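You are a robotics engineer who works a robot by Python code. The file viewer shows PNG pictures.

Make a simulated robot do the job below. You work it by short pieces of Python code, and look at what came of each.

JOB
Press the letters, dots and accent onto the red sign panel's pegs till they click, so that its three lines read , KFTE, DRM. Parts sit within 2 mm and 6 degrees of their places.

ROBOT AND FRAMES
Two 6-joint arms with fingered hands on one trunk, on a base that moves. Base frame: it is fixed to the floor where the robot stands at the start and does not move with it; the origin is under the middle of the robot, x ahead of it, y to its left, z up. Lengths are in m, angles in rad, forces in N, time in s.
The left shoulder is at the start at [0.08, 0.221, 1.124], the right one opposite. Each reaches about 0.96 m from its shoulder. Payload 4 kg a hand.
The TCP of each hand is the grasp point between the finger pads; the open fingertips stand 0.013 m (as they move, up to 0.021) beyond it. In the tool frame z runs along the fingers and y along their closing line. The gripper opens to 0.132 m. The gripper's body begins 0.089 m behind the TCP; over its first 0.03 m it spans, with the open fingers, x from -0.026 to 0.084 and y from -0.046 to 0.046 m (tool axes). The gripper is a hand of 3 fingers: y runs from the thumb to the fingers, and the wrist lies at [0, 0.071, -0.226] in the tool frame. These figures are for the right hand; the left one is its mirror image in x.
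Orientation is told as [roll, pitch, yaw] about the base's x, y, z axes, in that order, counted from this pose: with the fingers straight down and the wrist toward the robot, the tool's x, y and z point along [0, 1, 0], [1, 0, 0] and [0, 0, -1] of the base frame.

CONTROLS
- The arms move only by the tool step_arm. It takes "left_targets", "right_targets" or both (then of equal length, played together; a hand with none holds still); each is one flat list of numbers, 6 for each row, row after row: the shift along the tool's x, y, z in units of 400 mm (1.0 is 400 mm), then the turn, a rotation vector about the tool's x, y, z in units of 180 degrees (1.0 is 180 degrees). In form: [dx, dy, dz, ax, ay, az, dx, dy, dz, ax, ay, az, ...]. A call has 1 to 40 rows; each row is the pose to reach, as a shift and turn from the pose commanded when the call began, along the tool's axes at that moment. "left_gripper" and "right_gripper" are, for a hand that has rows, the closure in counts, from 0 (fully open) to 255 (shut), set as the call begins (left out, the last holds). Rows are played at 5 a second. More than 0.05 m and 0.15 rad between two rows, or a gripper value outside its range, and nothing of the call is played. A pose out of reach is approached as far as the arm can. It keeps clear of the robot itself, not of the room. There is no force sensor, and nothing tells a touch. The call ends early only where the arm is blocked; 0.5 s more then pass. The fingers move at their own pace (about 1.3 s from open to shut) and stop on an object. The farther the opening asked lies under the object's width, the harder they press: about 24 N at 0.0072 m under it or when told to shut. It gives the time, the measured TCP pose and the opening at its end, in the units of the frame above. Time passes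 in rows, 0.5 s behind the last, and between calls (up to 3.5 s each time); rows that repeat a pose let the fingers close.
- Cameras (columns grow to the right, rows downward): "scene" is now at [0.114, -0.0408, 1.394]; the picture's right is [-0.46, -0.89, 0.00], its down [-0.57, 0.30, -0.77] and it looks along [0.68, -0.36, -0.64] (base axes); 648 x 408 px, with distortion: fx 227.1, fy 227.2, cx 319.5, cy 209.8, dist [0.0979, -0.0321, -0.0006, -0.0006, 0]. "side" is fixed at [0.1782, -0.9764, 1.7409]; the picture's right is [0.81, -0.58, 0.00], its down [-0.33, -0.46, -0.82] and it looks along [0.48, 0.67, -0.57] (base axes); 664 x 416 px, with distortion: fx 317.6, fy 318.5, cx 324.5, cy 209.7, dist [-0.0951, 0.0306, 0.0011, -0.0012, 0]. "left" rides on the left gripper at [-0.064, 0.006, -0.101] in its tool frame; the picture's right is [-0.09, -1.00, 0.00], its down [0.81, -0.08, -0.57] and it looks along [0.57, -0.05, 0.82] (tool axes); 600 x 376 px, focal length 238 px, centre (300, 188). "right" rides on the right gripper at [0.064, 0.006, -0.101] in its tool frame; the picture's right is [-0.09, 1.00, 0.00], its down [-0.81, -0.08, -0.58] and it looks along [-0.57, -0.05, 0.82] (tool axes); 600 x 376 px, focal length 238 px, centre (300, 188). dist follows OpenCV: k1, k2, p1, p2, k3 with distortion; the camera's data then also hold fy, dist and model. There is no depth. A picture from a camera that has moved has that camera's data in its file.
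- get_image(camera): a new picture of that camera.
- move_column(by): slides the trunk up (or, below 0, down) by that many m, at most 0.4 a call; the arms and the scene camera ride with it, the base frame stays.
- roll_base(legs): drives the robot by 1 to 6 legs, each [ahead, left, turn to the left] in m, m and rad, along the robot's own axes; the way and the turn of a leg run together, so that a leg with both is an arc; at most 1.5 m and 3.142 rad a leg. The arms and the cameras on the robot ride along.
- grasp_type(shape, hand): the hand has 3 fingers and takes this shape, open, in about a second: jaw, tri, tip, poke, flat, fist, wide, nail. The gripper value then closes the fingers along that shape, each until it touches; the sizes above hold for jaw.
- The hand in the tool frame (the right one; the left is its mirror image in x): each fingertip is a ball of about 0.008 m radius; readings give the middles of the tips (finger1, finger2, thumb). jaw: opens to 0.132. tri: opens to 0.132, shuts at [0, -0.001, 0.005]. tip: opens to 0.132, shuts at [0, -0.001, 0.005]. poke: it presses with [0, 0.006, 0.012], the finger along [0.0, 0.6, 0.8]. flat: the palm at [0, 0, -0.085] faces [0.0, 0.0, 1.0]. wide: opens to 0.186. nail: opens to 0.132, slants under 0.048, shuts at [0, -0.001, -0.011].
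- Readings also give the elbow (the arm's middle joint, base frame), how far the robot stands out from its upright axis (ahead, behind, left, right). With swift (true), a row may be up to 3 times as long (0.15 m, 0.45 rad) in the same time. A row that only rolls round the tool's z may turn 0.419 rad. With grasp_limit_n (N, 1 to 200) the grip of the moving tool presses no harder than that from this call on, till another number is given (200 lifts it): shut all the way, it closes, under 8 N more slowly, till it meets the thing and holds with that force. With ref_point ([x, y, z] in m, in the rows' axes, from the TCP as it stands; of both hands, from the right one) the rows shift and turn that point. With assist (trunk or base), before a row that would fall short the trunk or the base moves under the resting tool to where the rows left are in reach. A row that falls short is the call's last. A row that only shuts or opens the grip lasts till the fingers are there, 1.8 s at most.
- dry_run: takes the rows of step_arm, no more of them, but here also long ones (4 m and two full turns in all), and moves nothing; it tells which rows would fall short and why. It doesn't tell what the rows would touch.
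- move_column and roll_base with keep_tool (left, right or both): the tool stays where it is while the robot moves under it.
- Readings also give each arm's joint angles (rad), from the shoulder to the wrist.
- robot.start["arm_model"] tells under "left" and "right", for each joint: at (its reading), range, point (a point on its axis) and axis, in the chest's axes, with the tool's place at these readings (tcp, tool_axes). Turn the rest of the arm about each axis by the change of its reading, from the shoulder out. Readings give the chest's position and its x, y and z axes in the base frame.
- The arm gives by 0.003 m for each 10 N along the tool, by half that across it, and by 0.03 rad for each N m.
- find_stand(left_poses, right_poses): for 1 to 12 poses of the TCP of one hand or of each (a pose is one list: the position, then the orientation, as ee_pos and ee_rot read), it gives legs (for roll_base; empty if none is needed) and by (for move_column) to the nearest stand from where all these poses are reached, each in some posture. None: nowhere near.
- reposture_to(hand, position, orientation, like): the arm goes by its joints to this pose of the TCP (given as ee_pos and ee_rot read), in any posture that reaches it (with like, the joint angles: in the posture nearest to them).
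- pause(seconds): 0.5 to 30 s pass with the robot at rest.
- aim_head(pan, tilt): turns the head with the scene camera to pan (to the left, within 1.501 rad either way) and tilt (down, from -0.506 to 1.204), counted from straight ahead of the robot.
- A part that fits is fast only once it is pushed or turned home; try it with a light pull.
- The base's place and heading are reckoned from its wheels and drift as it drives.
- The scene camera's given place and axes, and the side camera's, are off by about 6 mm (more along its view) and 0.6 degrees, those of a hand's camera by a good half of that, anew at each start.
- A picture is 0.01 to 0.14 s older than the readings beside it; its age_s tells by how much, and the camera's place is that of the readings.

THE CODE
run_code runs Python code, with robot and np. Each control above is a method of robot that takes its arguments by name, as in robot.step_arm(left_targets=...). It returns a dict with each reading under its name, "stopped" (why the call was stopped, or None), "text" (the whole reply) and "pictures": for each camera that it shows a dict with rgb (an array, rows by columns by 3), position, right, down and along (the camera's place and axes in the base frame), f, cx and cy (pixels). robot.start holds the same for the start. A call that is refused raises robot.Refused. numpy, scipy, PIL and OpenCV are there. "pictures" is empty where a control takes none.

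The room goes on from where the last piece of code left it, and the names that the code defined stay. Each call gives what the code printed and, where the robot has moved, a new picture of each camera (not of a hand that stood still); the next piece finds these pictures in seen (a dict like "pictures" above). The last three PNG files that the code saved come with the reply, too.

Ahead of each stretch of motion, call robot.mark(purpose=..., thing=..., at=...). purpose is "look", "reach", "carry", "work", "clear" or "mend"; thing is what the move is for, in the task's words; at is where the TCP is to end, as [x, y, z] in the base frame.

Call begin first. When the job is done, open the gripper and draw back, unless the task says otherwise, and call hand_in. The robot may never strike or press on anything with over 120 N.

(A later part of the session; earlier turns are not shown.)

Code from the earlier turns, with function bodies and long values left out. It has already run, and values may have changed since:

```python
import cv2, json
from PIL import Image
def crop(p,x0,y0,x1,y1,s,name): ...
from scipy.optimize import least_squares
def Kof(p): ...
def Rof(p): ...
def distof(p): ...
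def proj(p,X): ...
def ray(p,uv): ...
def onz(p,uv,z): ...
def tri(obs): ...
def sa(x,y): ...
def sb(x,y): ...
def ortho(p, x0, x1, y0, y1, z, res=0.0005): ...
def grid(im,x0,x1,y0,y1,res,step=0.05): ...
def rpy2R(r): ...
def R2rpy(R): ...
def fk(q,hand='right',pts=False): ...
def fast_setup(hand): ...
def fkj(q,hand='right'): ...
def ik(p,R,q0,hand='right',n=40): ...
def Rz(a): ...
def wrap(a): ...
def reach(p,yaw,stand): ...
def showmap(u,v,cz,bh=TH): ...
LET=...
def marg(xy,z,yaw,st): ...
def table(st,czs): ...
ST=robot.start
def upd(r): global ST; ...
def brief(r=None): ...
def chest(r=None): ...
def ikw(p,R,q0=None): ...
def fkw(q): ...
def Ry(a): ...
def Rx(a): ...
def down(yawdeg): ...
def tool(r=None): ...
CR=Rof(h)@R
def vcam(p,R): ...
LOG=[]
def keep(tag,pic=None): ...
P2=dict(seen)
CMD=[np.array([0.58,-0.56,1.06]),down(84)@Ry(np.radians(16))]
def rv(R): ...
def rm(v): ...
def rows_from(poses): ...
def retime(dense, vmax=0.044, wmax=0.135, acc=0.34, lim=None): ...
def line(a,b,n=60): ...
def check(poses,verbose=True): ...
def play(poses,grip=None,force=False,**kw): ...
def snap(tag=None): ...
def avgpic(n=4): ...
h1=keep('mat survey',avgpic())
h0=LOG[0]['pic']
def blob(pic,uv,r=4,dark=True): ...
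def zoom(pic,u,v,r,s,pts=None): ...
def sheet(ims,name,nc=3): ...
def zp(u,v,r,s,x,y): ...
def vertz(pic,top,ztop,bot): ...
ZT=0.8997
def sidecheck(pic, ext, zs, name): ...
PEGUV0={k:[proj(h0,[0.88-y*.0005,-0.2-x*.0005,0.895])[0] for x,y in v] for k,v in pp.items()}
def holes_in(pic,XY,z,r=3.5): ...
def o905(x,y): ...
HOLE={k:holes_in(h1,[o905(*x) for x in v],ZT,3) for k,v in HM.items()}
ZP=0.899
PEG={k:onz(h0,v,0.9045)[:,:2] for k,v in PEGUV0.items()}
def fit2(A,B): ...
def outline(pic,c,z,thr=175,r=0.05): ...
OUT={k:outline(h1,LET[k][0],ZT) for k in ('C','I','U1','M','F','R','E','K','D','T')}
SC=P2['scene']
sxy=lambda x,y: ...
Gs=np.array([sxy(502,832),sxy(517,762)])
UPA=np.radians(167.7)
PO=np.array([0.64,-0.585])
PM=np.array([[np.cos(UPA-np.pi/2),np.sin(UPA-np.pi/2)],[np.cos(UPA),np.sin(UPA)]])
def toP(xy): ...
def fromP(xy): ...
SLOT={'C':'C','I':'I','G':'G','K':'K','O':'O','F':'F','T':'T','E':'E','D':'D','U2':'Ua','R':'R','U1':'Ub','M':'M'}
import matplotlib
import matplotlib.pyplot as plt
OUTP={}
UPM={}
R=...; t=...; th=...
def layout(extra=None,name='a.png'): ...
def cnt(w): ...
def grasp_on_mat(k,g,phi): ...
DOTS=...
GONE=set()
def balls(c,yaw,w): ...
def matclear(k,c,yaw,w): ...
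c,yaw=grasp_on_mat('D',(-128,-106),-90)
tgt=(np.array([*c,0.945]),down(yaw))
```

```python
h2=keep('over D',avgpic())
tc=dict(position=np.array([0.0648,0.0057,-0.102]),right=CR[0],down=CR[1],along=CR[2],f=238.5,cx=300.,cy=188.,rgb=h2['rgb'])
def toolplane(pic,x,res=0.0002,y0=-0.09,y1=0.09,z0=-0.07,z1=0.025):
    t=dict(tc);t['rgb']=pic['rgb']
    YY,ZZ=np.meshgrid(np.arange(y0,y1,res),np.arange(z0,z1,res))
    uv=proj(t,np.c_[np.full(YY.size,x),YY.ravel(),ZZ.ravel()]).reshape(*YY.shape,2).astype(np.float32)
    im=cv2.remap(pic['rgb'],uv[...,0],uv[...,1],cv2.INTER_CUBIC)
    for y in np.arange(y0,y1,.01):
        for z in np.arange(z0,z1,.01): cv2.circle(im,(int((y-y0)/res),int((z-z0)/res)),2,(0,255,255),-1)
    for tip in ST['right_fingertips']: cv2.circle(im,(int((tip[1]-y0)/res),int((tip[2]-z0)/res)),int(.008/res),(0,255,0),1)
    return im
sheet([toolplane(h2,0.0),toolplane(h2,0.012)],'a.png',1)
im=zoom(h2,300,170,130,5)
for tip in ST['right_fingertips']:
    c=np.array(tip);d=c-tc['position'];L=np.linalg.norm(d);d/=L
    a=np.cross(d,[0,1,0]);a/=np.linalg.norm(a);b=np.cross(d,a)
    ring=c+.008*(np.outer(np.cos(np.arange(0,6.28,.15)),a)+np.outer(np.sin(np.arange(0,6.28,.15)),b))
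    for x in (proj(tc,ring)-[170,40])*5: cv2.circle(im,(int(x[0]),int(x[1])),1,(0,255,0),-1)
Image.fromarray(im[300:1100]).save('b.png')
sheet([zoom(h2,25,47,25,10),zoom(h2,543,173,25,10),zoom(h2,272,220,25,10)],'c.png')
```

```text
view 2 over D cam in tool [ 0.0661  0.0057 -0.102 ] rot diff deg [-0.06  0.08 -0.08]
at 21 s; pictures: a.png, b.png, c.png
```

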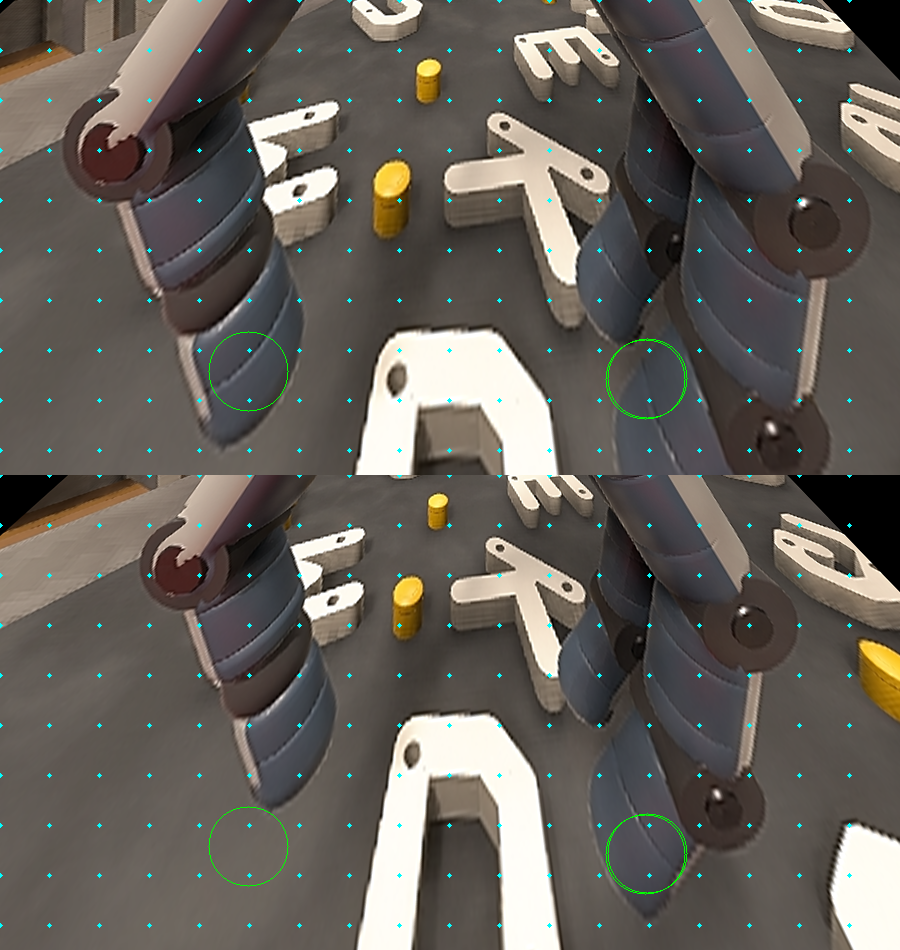

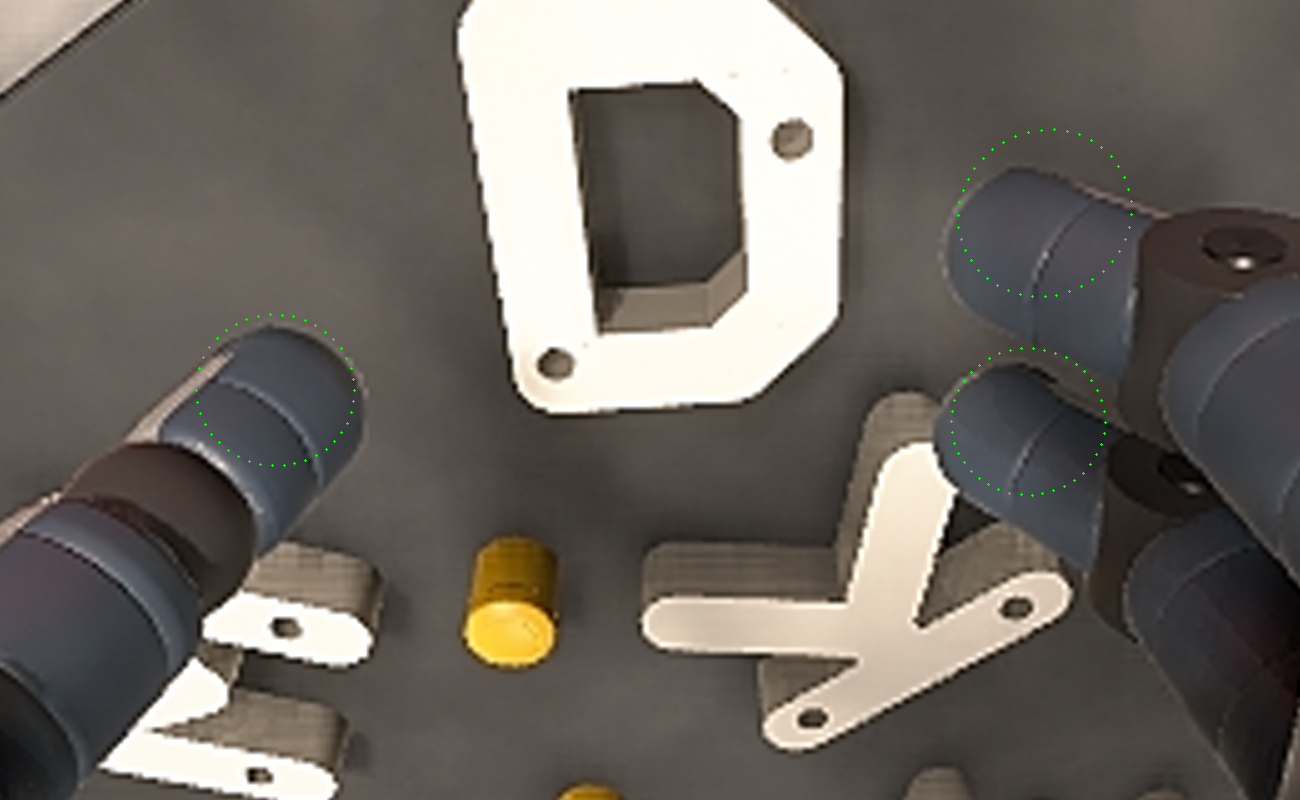

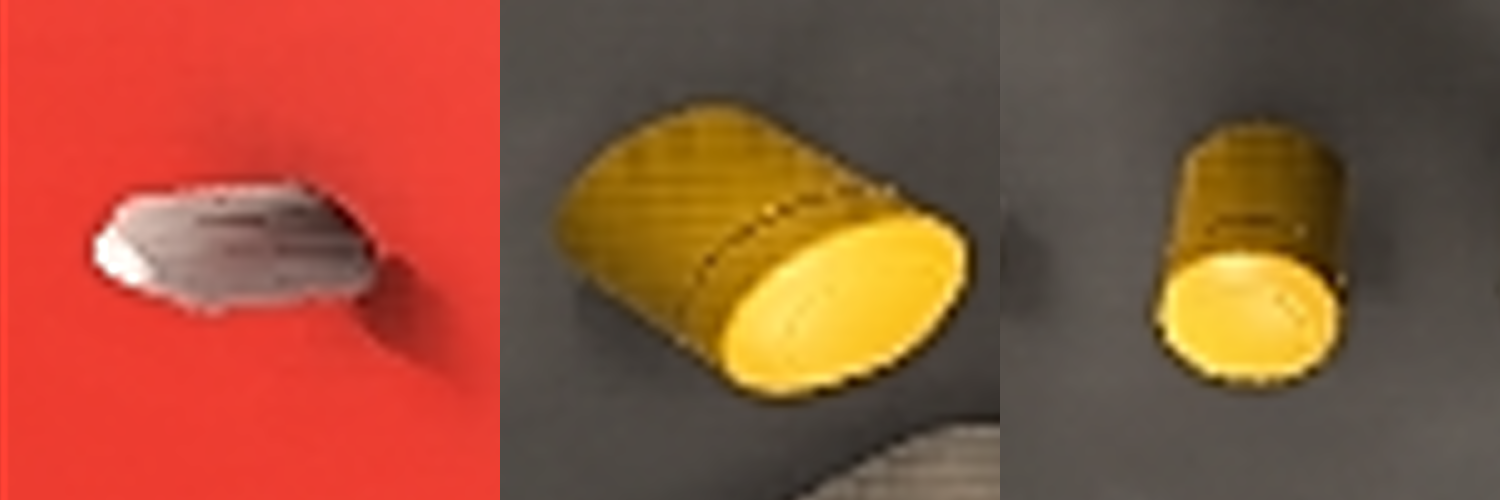

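```python
from scipy.ndimage import map_coordinates, gaussian_filter, gaussian_filter1d
def samp(g,uv): return map_coordinates(g,[uv[...,1],uv[...,0]],order=3,mode='nearest',prefilter=True)
def subimg(pic,uv,r,fn):
    x0=int(max(0,uv[0]-r));y0=int(max(0,uv[1]-r))
    return fn(pic['rgb'][y0:int(uv[1]+r)+2,x0:int(uv[0]+r)+2].astype(float)),np.array([x0,y0])
lum=lambda a:a@[.299,.587,.114]
def find_hole(pic,X,rad=0.0022,search=0.003,E=None):
    # X: guess of the hole's centre on the top face; E: two in-plane axes. returns pixel, radius, rms, contrast
    X=np.array(X,float);E=np.eye(3)[:2] if E is None else E
    uv=proj(pic,X)[0]
    if not(6<uv[0]<594 and 6<uv[1]<370): return None
    g,o=subimg(pic,uv,30,lum);g=gaussian_filter(g,0.5)
    an=np.linspace(0,2*np.pi,32,endpoint=False);D=np.c_[np.cos(an),np.sin(an)]
    gx=np.arange(-search,search+1e-9,0.0003);G=np.stack(np.meshgrid(gx,gx),-1).reshape(-1,2)
    def ring(cs,r):
        P=X+(cs[:,None,:]+r*D[None])@E
        return samp(g,proj(pic,P.reshape(-1,3)).reshape(len(cs),-1,2)-o)
    sc=np.percentile(ring(G,rad+0.0013),25,axis=1)-ring(G,rad*0.55).mean(1)
    c=G[sc.argmax()]
    rr=np.arange(0.0006,rad+0.0019,0.00005)
    for it in range(3):
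        P=X+(c+rr[None,:,None]*D[:,None,:])@E
        V=samp(g,proj(pic,P.reshape(-1,3)).reshape(32,-1,2)-o)
        hi=V[:,rr>rad+0.001].mean(1);lo=V[:,rr<rad*0.7].mean(1);pts=[]
        for i in range(32):
            if hi[i]-lo[i]<15 or hi[i]<0.75*np.median(hi): continue
            t=(hi[i]+lo[i])/2;j=np.where((V[i,:-1]<t)&(V[i,1:]>=t))[0]
            if len(j)==0: continue
            j=j[np.abs(rr[j]-rad).argmin()];pts.append(c+D[i]*(rr[j]+0.00005*(t-V[i,j])/(V[i,j+1]-V[i,j])))
        if len(pts)<16: return None
        pts=np.array(pts)
        f=least_squares(lambda x:(np.linalg.norm(pts*1000-x[:2],axis=1)-x[2]),[*(c*1000),rad*1000],loss='soft_l1',f_scale=0.1)
        c=f.x[:2]/1000
    return dict(uv=proj(pic,X+c@E)[0],X=X+c@E,r=f.x[2],rms=float(np.sqrt((f.fun**2).mean())),con=float(np.median(hi-lo)),n=len(pts))
PEGR,PEGH,PEGT,PEGRT=0.002,0.011,0.003,0.0011
def peg_poly(pic,X,prm=None):
    r,hh,tl,rt=prm or (PEGR,PEGH,PEGT,PEGRT)
    an=np.linspace(0,2*np.pi,24,endpoint=False);D=np.c_[np.cos(an),np.sin(an),0*an]
    P=np.vstack([X+r*D,X+r*D+[0,0,hh-tl],X+rt*D+[0,0,hh]])
    uv=proj(pic,P).astype(np.float32)
    return cv2.convexHull(uv)[:,0,:].astype(float)
def sdf_poly(poly,U):
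    a=poly;b=np.roll(poly,-1,0);e=b-a;L=np.linalg.norm(e,axis=1);ok=L>1e-6;a=a[ok];e=e[ok];L=L[ok]
    d=U[:,None,:]-a[None];t=np.clip((d*e).sum(2)/L**2,0,1)
    dist=np.linalg.norm(d-t[...,None]*e,axis=2).min(1)
    cr=e[None,:,0]*d[...,1]-e[None,:,1]*d[...,0]
    ins=(cr>=0).all(1)|(cr<=0).all(1)
    return np.where(ins,-dist,dist)
def redness(a): return (a[...,0]-0.5*(a[...,1]+a[...,2]))/(a[...,0]+25)
def peg_patch(pic,X,m=7):
    poly=peg_poly(pic,X);lo=np.floor(poly.min(0)-m).astype(int);hi=np.ceil(poly.max(0)+m).astype(int)
    if poly.min()<3 or poly[:,0].max()>596 or poly[:,1].max()>372: return None
    lo=np.maximum(lo,0);hi=np.minimum(hi,[599,375])
    A=pic['rgb'][lo[1]:hi[1]+1,lo[0]:hi[0]+1].astype(float)
    ys,xs=np.mgrid[lo[1]:hi[1]+1,lo[0]:hi[0]+1]
    return redness(A).ravel(),np.c_[xs.ravel(),ys.ravel()].astype(float)
from scipy.special import ndtr
def find_peg(pic,X,search=5,prm=None):
    X=np.array(X,float);pt=peg_patch(pic,X,search+4)
    if pt is None: return None
    v,U=pt;poly=peg_poly(pic,X,prm);best=None
    s0=sdf_poly(poly,U);nx=int(U[:,0].max()-U[:,0].min()+1);S0=s0.reshape(-1,nx);V=v.reshape(-1,nx)
    kin=(S0<-0.3)*1.;kout=((S0>1)&(S0<3))*1.
    if kin.sum()<2: return None
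    for du in range(-search,search+1):
        for dv in range(-search,search+1):
            a=V[np.roll(kin,(dv,du),(0,1))>0].mean();b=np.percentile(V[np.roll(kout,(dv,du),(0,1))>0],20)
            if best is None or b-a>best[0]: best=(b-a,du,dv,a,b)
    d=np.array(best[1:3],float);m=sdf_poly(poly+d,U)<3.2;U=U[m];v=v[m];c=poly.mean(0)+d
    def res(x):
        al=ndtr(-sdf_poly(poly+x[:2],U)/0.8)
        return (x[2]+(U-c)@x[4:6])*(1-al)+x[3]*al-v
    f=least_squares(res,[*d,best[4],best[3],0,0],loss='soft_l1',f_scale=0.05)
    return dict(uv=proj(pic,X+[0,0,0.0055])[0]+f.x[:2],d=f.x[:2],con=f.x[2]-f.x[3],rms=float(np.sqrt((f.fun**2).mean())),poly=poly+f.x[:2])
def drawpoly(pic,poly,r=15,s=8):
    c=poly.mean(0);im=zoom(pic,c[0],c[1],r,s)
    cv2.polylines(im,[((poly-c+r)*s*16).astype(np.int32)],True,(0,255,0),1,cv2.LINE_AA,4);return im
Xm=np.array([*PEG['M'][1],ZP])
for prm in [(r,hh,0.003,rt) for r in (0.0018,0.002,0.0022) for hh in (0.010,0.011,0.012) for rt in (0.0008,0.0012)]:
    print(prm,[round(find_peg(p,Xm,6,prm)['rms'],4) for p in (h0,h1,h2)])
sheet([drawpoly(p,find_peg(p,Xm,6)['poly'],20,10) for p in (h0,h1,h2)],'a.png')
for k in HOLE:
    for i in range(2):
        s=''
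        for p in (h0,h1,h2):
            f=find_hole(p,[*HOLE[k][i],ZT])
            s+=' | '+('%s r%.2f e%.2f c%d n%d'%(np.round((f['X'][:2]-HOLE[k][i])*1000,1),f['r'],f['rms'],f['con'],f['n']) if f else '-')
        print(k,i,s)
```

```text
(0.0018, 0.01, 0.003, 0.0008) [0.0597, 0.0731, 0.1208]
(0.0018, 0.01, 0.003, 0.0012) [0.0588, 0.0722, 0.1194]
(0.0018, 0.011, 0.003, 0.0008) [0.0575, 0.0724, 0.1164]
(0.0018, 0.011, 0.003, 0.0012) [0.0585, 0.0732, 0.1175]
(0.0018, 0.012, 0.003, 0.0008) [0.0611, 0.0729, 0.1178]
(0.0018, 0.012, 0.003, 0.0012) [0.065, 0.0764, 0.1256]
(0.002, 0.01, 0.003, 0.0008) [0.0572, 0.0667, 0.1065]
(0.002, 0.01, 0.003, 0.0012) [0.0555, 0.0672, 0.1011]
(0.002, 0.011, 0.003, 0.0008) [0.0557, 0.0668, 0.0942]
(0.002, 0.011, 0.003, 0.0012) [0.056, 0.0693, 0.094]
(0.002, 0.012, 0.003, 0.0008) [0.0588, 0.0699, 0.0963]
(0.002, 0.012, 0.003, 0.0012) [0.0619, 0.0736, 0.1057]
(0.0022, 0.01, 0.003, 0.0008) [0.0565, 0.0631, 0.0876]
(0.0022, 0.01, 0.003, 0.0012) [0.0543, 0.064, 0.078]
(0.0022, 0.011, 0.003, 0.0008) [0.0555, 0.0642, 0.0714]
(0.0022, 0.011, 0.003, 0.0012) [0.0553, 0.0667, 0.0741]
(0.0022, 0.012, 0.003, 0.0008) [0.0581, 0.0687, 0.0816]
(0.0022, 0.012, 0.003, 0.0012) [0.0607, 0.0719, 0.0926]
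C 0  | - | [ 0.  -0.1] r2.27 e0.08 c138 n32 | [-1.4 -2.6] r2.39 e0.15 c89 n32
C 1  | - | [-1.  -1.1] r2.25 e0.13 c100 n32 | [-2.4 -3.8] r2.13 e0.11 c66 n32
I 0  | - | [-0.  -0.1] r2.28 e0.06 c147 n32 | [-1.5 -1.6] r2.29 e0.09 c78 n32
I 1  | - | [-0.1 -0.1] r2.11 e0.14 c148 n32 | [-1.3 -1.2] r2.44 e0.09 c100 n32
U1 0  | - | [ 0.  -0.2] r2.19 e0.08 c151 n32 | [-1.1 -0.8] r2.40 e0.13 c125 n32
U1 1  | [-2.2 -1.7] r2.35 e0.16 c100 n32 | [-0. -0.] r2.25 e0.10 c151 n32 | [-0.8 -0.7] r2.38 e0.11 c144 n32
M 0  | [-2.  -0.6] r2.25 e0.12 c102 n24 | [0. 0.] r2.23 e0.16 c185 n32 | [0.  0.6] r2.48 e0.15 c148 n32
M 1  | - | [ 0. -0.] r2.44 e0.12 c183 n32 | [0.1 0.7] r2.56 e0.11 c164 n32
F 0  | - | [0.  0.1] r2.28 e0.13 c120 n32 | -
F 1  | - | [-0.2 -0. ] r2.32 e0.07 c165 n32 | -
R 0  | - | [0.1 0. ] r2.46 e0.13 c153 n32 | -
R 1  | - | [ 0.1 -0.1] r2.45 e0.12 c166 n32 | [0.9 2.1] r2.68 e0.23 c30 n18
E 0  | - | [-0.1  0.2] r2.37 e0.16 c140 n32 | [ 0.1 -0.4] r2.49 e0.15 c143 n32
E 1  | - | [0. 0.] r2.39 e0.14 c146 n32 | [ 0.3 -0.4] r2.57 e0.08 c128 n32
K 0  | [-1.  -0.5] r2.47 e0.14 c135 n32 | [ 0. -0.] r2.44 e0.16 c151 n32 | [0.3 0.4] r2.64 e0.09 c151 n32
K 1  | [-0.6 -0.2] r2.54 e0.17 c125 n32 | [0.1 0.2] r2.57 e0.12 c148 n32 | [0.7 0.6] r2.66 e0.10 c132 n32
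D 0  | - | [ 0.2 -0.7] r2.62 e0.10 c158 n32 | [0.9 0.4] r2.75 e0.07 c126 n32
D 1  | - | [0. 0.] r2.47 e0.19 c167 n32 | [0.7 0.8] r2.71 e0.09 c139 n32
T 0  | - | [0.  0.2] r2.61 e0.17 c137 n32 | -
T 1  | - | [ 0. -0.] r2.60 e0.09 c119 n32 | -
U2 0  | [-0.8  0. ] r2.69 e0.09 c159 n32 | [-1.  -0.5] r2.68 e0.11 c146 n32 | [-0.1  0.6] r2.79 e0.05 c130 n32
U2 1  | [-0.7  0.5] r2.68 e0.07 c145 n32 | [-0.9  0. ] r2.66 e0.08 c143 n32 | [-0.2  1.2] r2.74 e0.05 c125 n32
G 0  | - | [0.1 0.1] r2.52 e0.10 c117 n32 | -
G 1  | - | [ 0.9 -1.4] r2.53 e0.12 c118 n21 | [ 1.6 -1.4] r2.63 e0.09 c146 n32
O 0  | - | - | [0.4 4.1] r2.31 e0.28 c35 n23
O 1  | - | - | -
at 21 s; pictures: a.png
```

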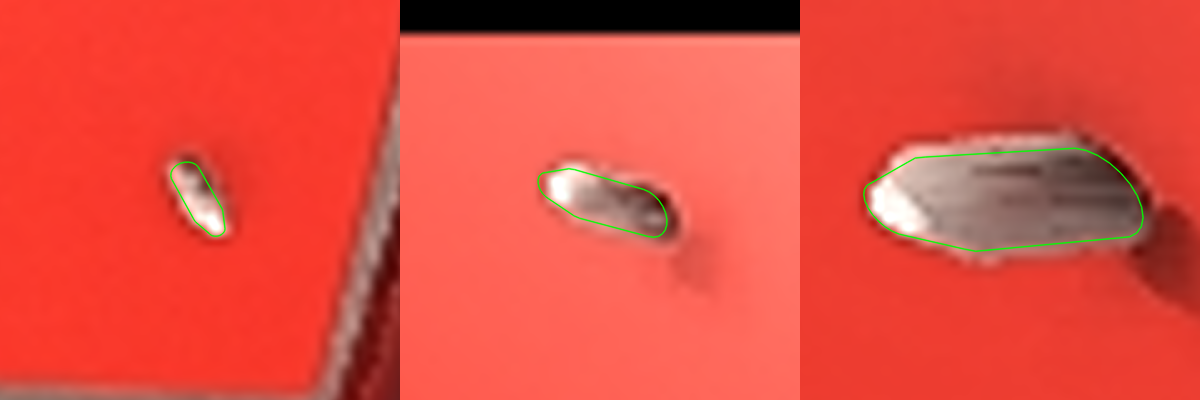

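```python
from scipy.optimize import minimize
def cost(x,ps=(h2,h1)): return sum(find_peg(p,Xm,3,tuple(x/1000))['rms']*w for p,w in zip(ps,(1,.5)))
f=minimize(cost,[2.45,10.5,3,1.1],method='Nelder-Mead',options=dict(maxfev=150,xatol=.02,fatol=1e-4));print(f.x,f.fun)
PEGR,PEGH,PEGT,PEGRT=f.x/1000
sheet([drawpoly(p,find_peg(p,Xm,6)['poly'],20,10) for p in (h0,h1,h2)],'a.png')
# landmarks
LM={}   # name -> dict(xy, kind)
for k,v in PEG.items():
    for i,x in enumerate(v): LM['p_%s_%d'%(k,i)]=dict(xy=np.array(x),kind='peg')
for k,v in HOLE.items():
    for i,x in enumerate(v): LM['m_%s_%d'%(k,i)]=dict(xy=np.array(x),kind='mat')
CAL=dict(mount=np.zeros(6),ZT=ZT,ZP=ZP,ZS=ZP+0.013,tilt=np.zeros(2))
def lmz(kind,xy,cal=None):
    cal=cal or CAL
    return {'peg':cal['ZP']+0.0055,'mat':cal['ZT'],'set':cal['ZS']}[kind]+(np.array(xy)-[0.7,-0.4])@cal['tilt']
def lmX(n): return np.r_[LM[n]['xy'],lmz(LM[n]['kind'],LM[n]['xy'])]
def camfix(pic,mount,d=np.zeros(6)):
    Rc=Rof(pic).T   # camera axes as columns
    pos=np.array(pic['position'])+Rc@mount[:3]+d[:3];M=(rm(d[3:])@Rc@rm(mount[3:])).T
    return dict(position=pos,right=M[0],down=M[1],along=M[2],f=pic['f'],cx=pic['cx'],cy=pic['cy'],rgb=pic['rgb'])
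def vcamof(i): return camfix(LOG[i]['pic'],CAL['mount'],LOG[i].get('d',np.zeros(6)))
def measure(i,names=None,skip=(),show=None,maxd=0.33,search=5):
    v=LOG[i];c=vcamof(i);obs={};im=cv2.resize(c['rgb'],None,fx=2.5,fy=2.5,interpolation=cv2.INTER_CUBIC)
    for n in (names or LM):
        if LM[n].get('gone') or any(n.startswith(s) for s in skip): continue
        X=lmX(n);d=X-c['position']
        if d@c['along']<0.03 or np.linalg.norm(d)>maxd: continue
        if LM[n]['kind']=='peg':
            f=find_peg(c,X-[0,0,.0055],search)
            ok=f and f['con']>0.12 and f['rms']<0.22*f['con']+0.01
            sg=0.3
        else:
            if -d[2]/np.linalg.norm(d)<0.5: continue
            f=find_hole(c,X,0.0027)
            ok=f and f['con']>60 and f['n']>=30 and f['rms']<0.2 and 2.1<f['r']<3.1
            sg=0.15
        if ok: obs[n]=(f['uv'],sg)
        if f: cv2.circle(im,tuple(int(x) for x in (f['uv']+.5)*2.5),3,(0,255,0) if ok else (0,0,255),-1)
    v['obs']=obs
    if show: Image.fromarray(im).save(show)
    return obs
print(len(measure(0,show='b.png',maxd=0.5)),len(measure(1,maxd=0.45)),len(measure(2,show='c.png')))
```

```text
[ 2.42848867 10.510117    3.22451662  1.09529386] 0.09173855784823046
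32 21 11
at 21 s; pictures: a.png, b.png, c.png
```

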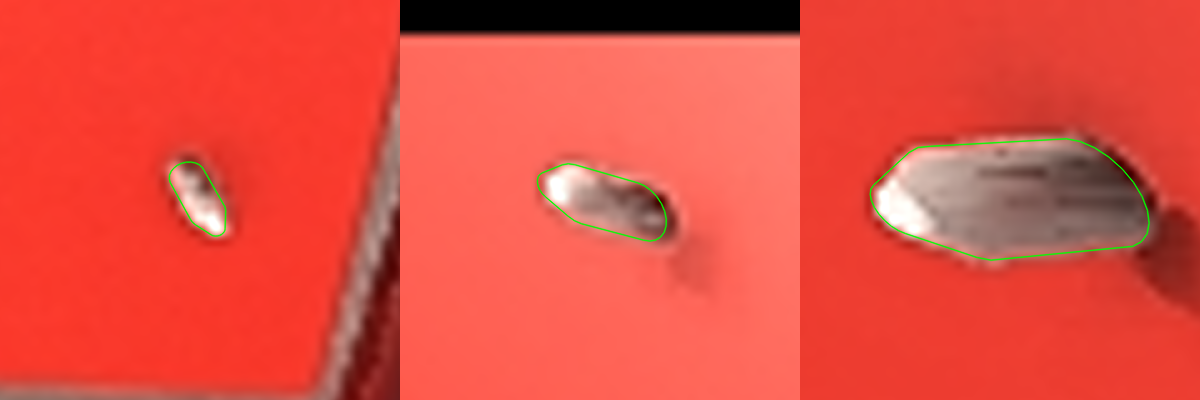

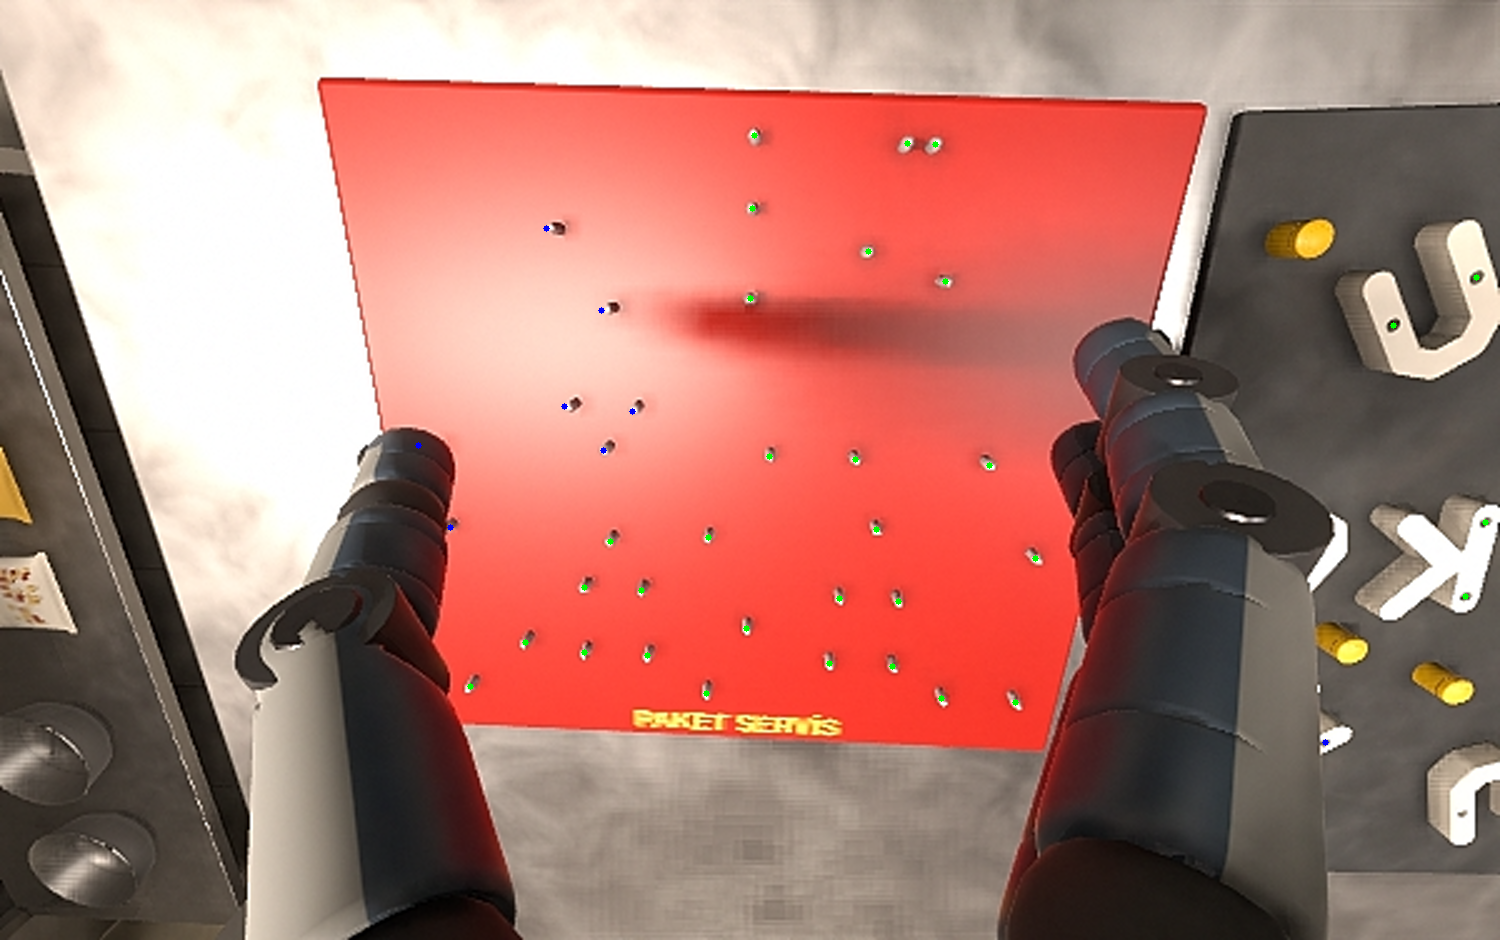

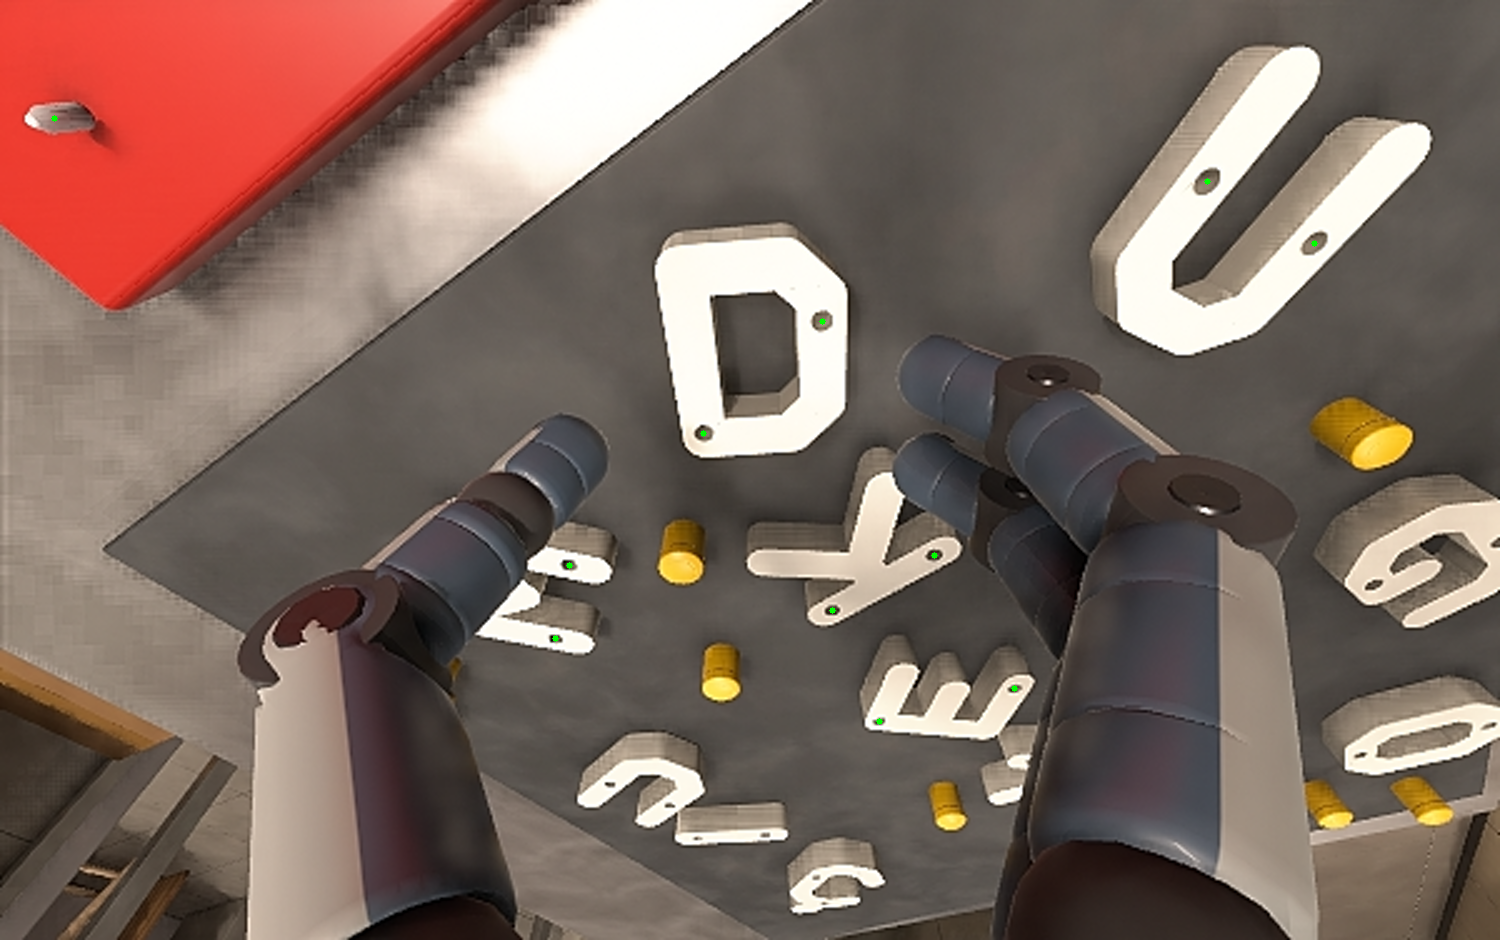

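```python
def redness(a): return (a[...,0]-lum(a))/150.
f=minimize(cost,[2.45,10.5,3,1.1],method='Nelder-Mead',options=dict(maxfev=150,xatol=.02,fatol=1e-4));print(f.x,f.fun)
PEGR,PEGH,PEGT,PEGRT=f.x/1000
ims=[drawpoly(p,find_peg(p,Xm,6)['poly'],16,8) for p in (h0,h1,h2)]
for n in ('p_C_0','p_dO1_0','p_O_1','p_D_0','p_D_1','p_Ua_0','p_G_0','p_E_0','p_T_1'):
    f=find_peg(h0,lmX(n)-[0,0,.0055],3);print(n,np.round(f['d'],2),round(f['con'],2),round(f['rms'],3));ims.append(drawpoly(h0,f['poly'],8,16))
sheet(ims,'a.png',6)
from scipy.sparse import lil_matrix
def bundle(views=None,verbose=True,sp=0.0005,sr=0.002):
    views=[i for i in (views if views is not None else range(len(LOG))) if LOG[i].get('obs')]
    names=sorted({n for i in views for n in LOG[i]['obs']});ni={n:j for j,n in enumerate(names)}
    x0=np.r_[CAL['mount'],CAL['ZT'],CAL['ZP'],CAL['ZS'],CAL['tilt'],np.concatenate([LOG[i].get('d',np.zeros(6)) for i in views]),np.concatenate([LM[n]['xy'] for n in names])]
    nv=len(views);o=11+6*nv;kz={'mat':0,'peg':1,'set':2}
    D=[]
    for i in views:
        ob=LOG[i]['obs'];ns=list(ob);pic=LOG[i]['pic']
        D.append((np.array([ni[n] for n in ns]),np.array([kz[LM[n]['kind']] for n in ns]),np.array([ob[n][0] for n in ns]),np.array([ob[n][1] for n in ns]),Rof(pic).T,np.array(pic['position'])))
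    xy0=x0[o:].copy()
    # each letter's two holes are as far apart as its two pegs
    links=[(ni['m_%s_0'%k],ni['m_%s_1'%k],ni['p_%s_0'%s],ni['p_%s_1'%s]) for k,s in SLOT.items() if all(a in ni for a in('m_%s_0'%k,'m_%s_1'%k,'p_%s_0'%s,'p_%s_1'%s))]
    def res(x):
        XY=x[o:].reshape(-1,2);zs=np.array([x[6],x[7]+.0055,x[8]]);Rm=cv2.Rodrigues(x[3:6])[0];out=[]
        for j,(idx,kk,uv,sg,Rc,pos) in enumerate(D):
            d=x[11+6*j:17+6*j];M=cv2.Rodrigues(d[3:])[0]@Rc@Rm
            X=np.c_[XY[idx],zs[kk]+(XY[idx]-[.7,-.4])@x[9:11]];Xc=(X-(pos+Rc@x[:3]+d[:3]))@M
            r=((238.5*Xc[:,:2]/Xc[:,2:]+[300,188]-uv)/sg[:,None]).ravel()
            out.append(np.sign(r)*np.sqrt(2*4*(np.sqrt(1+r*r/4)-1)));out.append(np.r_[d[:3]/sp,d[3:]/sr])
        out.append(np.r_[x[:3]/0.003,x[3:6]/0.006,x[9:11]/0.002,(x[8]-x[7]-0.013)/0.001])
        out.append((x[o:]-xy0)/0.02)
        out.append(np.array([(np.linalg.norm(XY[a]-XY[b])-np.linalg.norm(XY[c]-XY[d]))/0.00015 for a,b,c,d in links]))
        return np.concatenate(out)
    r0=res(x0);Sp=lil_matrix((len(r0),len(x0)),dtype=int);r=0;rows=[]
    for j,(idx,kk,uv,sg,Rc,pos) in enumerate(D):
        n=2*len(idx);Sp[r:r+n,:11]=1;Sp[r:r+n+6,11+6*j:17+6*j]=1;rows.append((r,n))
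        for a,b in enumerate(idx): Sp[r+2*a:r+2*a+2,o+2*b:o+2*b+2]=1
        r+=n+6
    Sp[r:r+9,:11]=1;r+=9
    for a in range(len(xy0)): Sp[r+a,o+a]=1
    r+=len(xy0)
    for a,l in enumerate(links):
        for b in l: Sp[r+a,o+2*b:o+2*b+2]=1
    from scipy.optimize._numdiff import approx_derivative,group_columns
    Sp=Sp.tocsr();grp=group_columns(Sp);x=x0.copy()
    for it in range(8):
        J=approx_derivative(res,x,method='2-point',abs_step=1e-7,sparsity=(Sp,grp));rr=res(x);H=(J.T@J).toarray()
        dx=-np.linalg.solve(H,J.T@rr);x=x+dx
        if np.abs(dx).max()<1e-5: break
    sd=np.sqrt(np.diag(np.linalg.inv(H)));rr=res(x)
    CAL.update(mount=x[:6],ZT=x[6],ZP=x[7],ZS=x[8],tilt=x[9:11])
    for j,i in enumerate(views): LOG[i]['d']=x[11+6*j:17+6*j];LOG[i]['res']=dict(zip(LOG[i]['obs'],rr[rows[j][0]:sum(rows[j])].reshape(-1,2)))
    for n,j in ni.items(): LM[n]['xy']=x[o+2*j:o+2*j+2];LM[n]['sd']=sd[o+2*j:o+2*j+2]
    if verbose:
        print('mount mm',np.round(x[:3]*1e3,2),'+-',np.round(sd[:3]*1e3,2),'deg',np.round(np.degrees(x[3:6]),2),'ZT %.4f ZP %.4f ZS %.4f'%tuple(x[6:9]),'+-',np.round(sd[6:8]*1e3,2),'tilt',np.round(x[9:11],4))
        for j,i in list(enumerate(views))[-3:]:
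            e=rr[rows[j][0]:sum(rows[j])];print(' view',i,LOG[i]['tag'],'n',len(e)//2,'rms %.2f'%np.sqrt((e**2).mean()),'d mm',np.round(LOG[i]['d'][:3]*1e3,2),'deg',np.round(np.degrees(LOG[i]['d'][3:]),2),[n for n,v in LOG[i]['res'].items() if np.abs(v).max()>2.5])
    return rr[-len(links):] if links else None
measure(0,maxd=0.5,search=3);measure(1,maxd=0.45);measure(2)
print(bundle())
```

```text
[ 2.42770508 11.13931808  2.87279693  1.05030819] 0.07155818481518846
p_C_0 [-1.48 -0.13] 0.18 0.035
p_dO1_0 [-1.06  0.58] 0.12 0.039
p_O_1 [-0.16  0.57] 0.51 0.036
p_D_0 [-0.21 -0.08] 0.6 0.043
p_D_1 [0.   0.27] 0.68 0.053
p_Ua_0 [0.15 0.15] 0.66 0.052
p_G_0 [ 0.05 -0.18] 0.54 0.031
p_E_0 [0.45 0.02] 0.58 0.05
p_T_1 [0.39 0.42] 0.63 0.061
mount mm [ 0.13 -0.79 -0.88] +- [1.31 1.59 2.33] deg [-0.37  0.03 -0.03] ZT 0.9007 ZP 0.9004 ZS 0.9134 +- [2.61 2.64] tilt [-0.0003  0.0001]
 view 0 panel survey n 35 rms 0.12 d mm [-0.01 -0.    0.15] deg [ 0.01  0.01 -0.02] []
 view 1 mat survey n 21 rms 0.20 d mm [ 0.05  0.05 -0.22] deg [ 0.01 -0.01  0.02] []
 view 2 over D n 11 rms 0.21 d mm [-0.07 -0.06  0.08] deg [ 0.02 -0.03 -0.  ] []
[-0.00110237  0.13587035 -0.06604569  0.0195027  -0.03914575  0.06345829
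 -0.09202142 -0.0470092 ]
at 21 s; pictures: a.png
```

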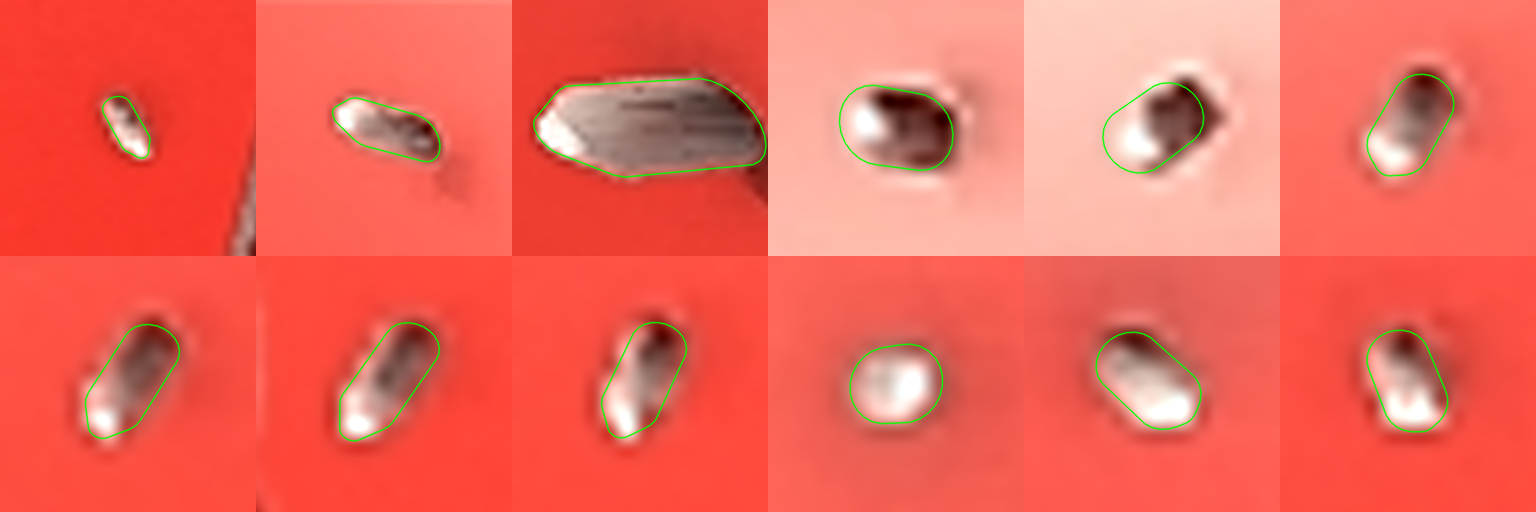

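```python
def sync():
    for k in HOLE:
        new=np.array([LM['m_%s_%d'%(k,i)]['xy'] for i in range(2)])
        th,R,t=fit2(HOLE[k],new);OUT[k]=[c@R.T+t for c in OUT[k]];HOLE[k]=new
    for k in PEG: PEG[k]=np.array([LM['p_%s_%d'%(k,i)]['xy'] for i in range(len(PEG[k]))])
# holes and outline of each letter in the sign's own frame stay fixed from here on
HP={k:toP(PEG[s]) for k,s in SLOT.items()}
def grasp_on_mat(k,g,phi):
    th,R,t=fit2(HP[k],HOLE[k])
    return R@(np.array(g)/1000)+t, np.degrees(wrap(np.pi/2+th+np.radians(phi)))
sync()
def showgrasp(i,c,yaw,w,z=None,r=0.05,name=None):
    cam=vcamof(i);z=z or CAL['ZT'];res=0.0002;ext=(c[0]-r,c[0]+r,c[1]-r,c[1]+r);im=ortho(cam,*ext,z,res)
    for b in balls(c,yaw,w): cv2.circle(im,(int((ext[3]-b[1])/res),int((ext[1]-b[0])/res)),40,(0,255,0),1,cv2.LINE_AA)
    if name: Image.fromarray(im).save(name)
    return im
c,yaw=grasp_on_mat('D',(-128,-106),-90);print(c,yaw)
showgrasp(2,c,yaw,0.046,name='a.png')
tgt=(np.array([*c,0.8988]),down(yaw))
d=line(CMD,tgt);lim=[0.003+0.5*max(0,x[0][2]-0.903) for x in d]
robot.mark(purpose='reach',thing='letter D',at=tgt[0].tolist())
play(retime(d,lim=lim));print(ST['right_fingertips'])
keep('at D',avgpic());measure(3);bundle();print(LOG[3]['pic']['position']-CMD[0],LOG[2]['pic']['position']-[0.728,-0.3229,0.945])
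```

```text
[ 0.72856807 -0.32238993] 143.94724940878905
rows 7 margin 0.36 elbow z 1.08 maxdq 0.04 err 0.0000 qend [ 0.12 -0.02  0.    1.85 -0.34 -1.21 -2.61]
t 22.5 tcp [ 0.7292 -0.3238  0.9024] err mm [ 0.6 -1.4  3.6] deg [ 0.05  0.17 -0.08] w 0.0619 chest z 1.4518
[[0.0125, 0.039, 0.0058], [-0.012, 0.0395, 0.0056], [0.0004, -0.0403, 0.0042]]
view 3 at D cam in tool [ 0.0645  0.0066 -0.101 ] rot diff deg [-0.13 -0.08  0.07]
mount mm [ 0.35 -0.67 -1.97] +- [1.24 1.53 2.28] deg [-0.39  0.1  -0.08] ZT 0.9018 ZP 0.9013 ZS 0.9143 +- [2.52 2.56] tilt [-0.0003  0.0005]
 view 1 mat survey n 21 rms 0.21 d mm [ 0.    0.24 -0.18] deg [ 0.06 -0.01  0.01] []
 view 2 over D n 11 rms 0.26 d mm [0.02 0.67 0.11] deg [ 0.06 -0.04 -0.02] []
 view 3 at D n 6 rms 0.22 d mm [-0.02 -0.97  0.01] deg [-0.06 -0.02  0.04] []
[-0.04236807 -0.04971007  0.1047    ] [-0.0423 -0.0498  0.1012]
at 23 s; pictures: scene, right, side, a.png
```

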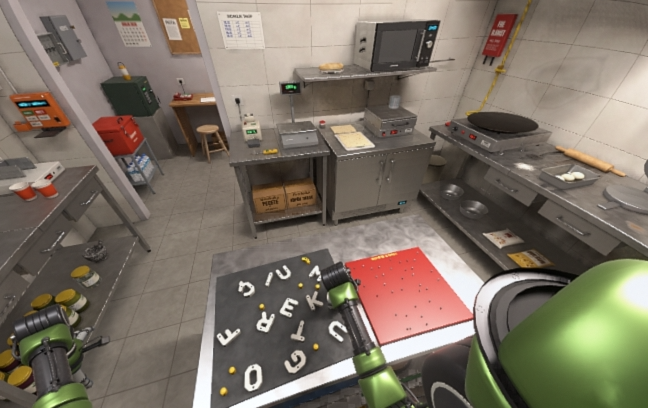

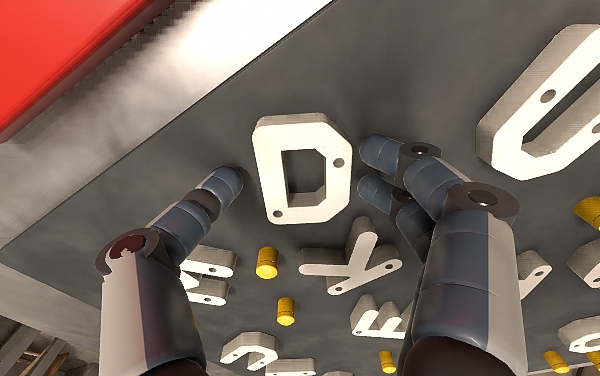

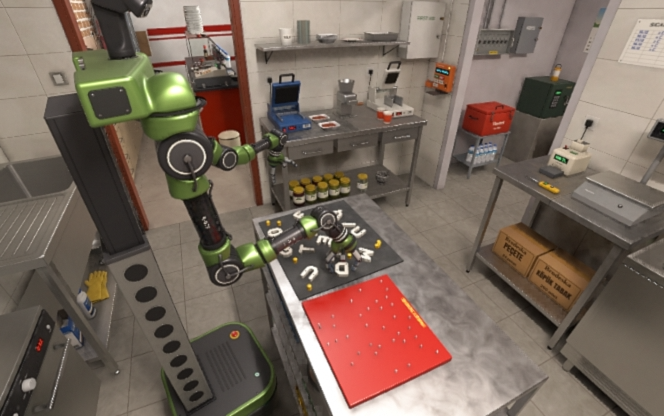

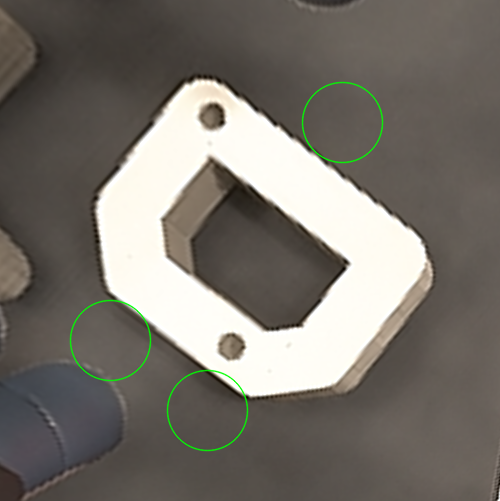

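```python
ZG=0.9037
robot.mark(purpose='reach',thing='letter D',at=[*CMD[0][:2],ZG])
play([(np.array([*CMD[0][:2],ZG]),CMD[1])])
play([(CMD[0].copy(),CMD[1].copy())],grip=255);print(ST['right_fingertips'])
h=keep('D gripped',avgpic())
Image.fromarray(zoom(h,300,170,110,5)).save('a.png')
```

```text
rows 1 margin 0.39 elbow z 1.08 maxdq 0.01 err 0.0000 qend [ 0.12 -0.02  0.    1.86 -0.34 -1.22 -2.62]
t 23.4 tcp [ 0.7295 -0.3234  0.9043] err mm [ 0.9 -1.   0.6] deg [ 0.09  0.22 -0.19] w 0.0624 chest z 1.4514
rows 1 margin 0.38 elbow z 1.08 maxdq 0.01 err 0.0000 qend [ 0.12 -0.02  0.    1.86 -0.34 -1.22 -2.62]
t 24.9 tcp [ 0.7296 -0.3236  0.9042] err mm [ 1.  -1.2  0.5] deg [ 0.16  0.31 -0.19] w 0.0427 chest z 1.4514
[[0.0119, 0.0305, 0.0052], [-0.0122, 0.0292, 0.0048], [0.0003, -0.0277, 0.0028]]
view 4 D gripped cam in tool [ 0.0652  0.0071 -0.1005] rot diff deg [-0.03  0.01 -0.1 ]
at 25 s; pictures: scene, right, side, a.png
```

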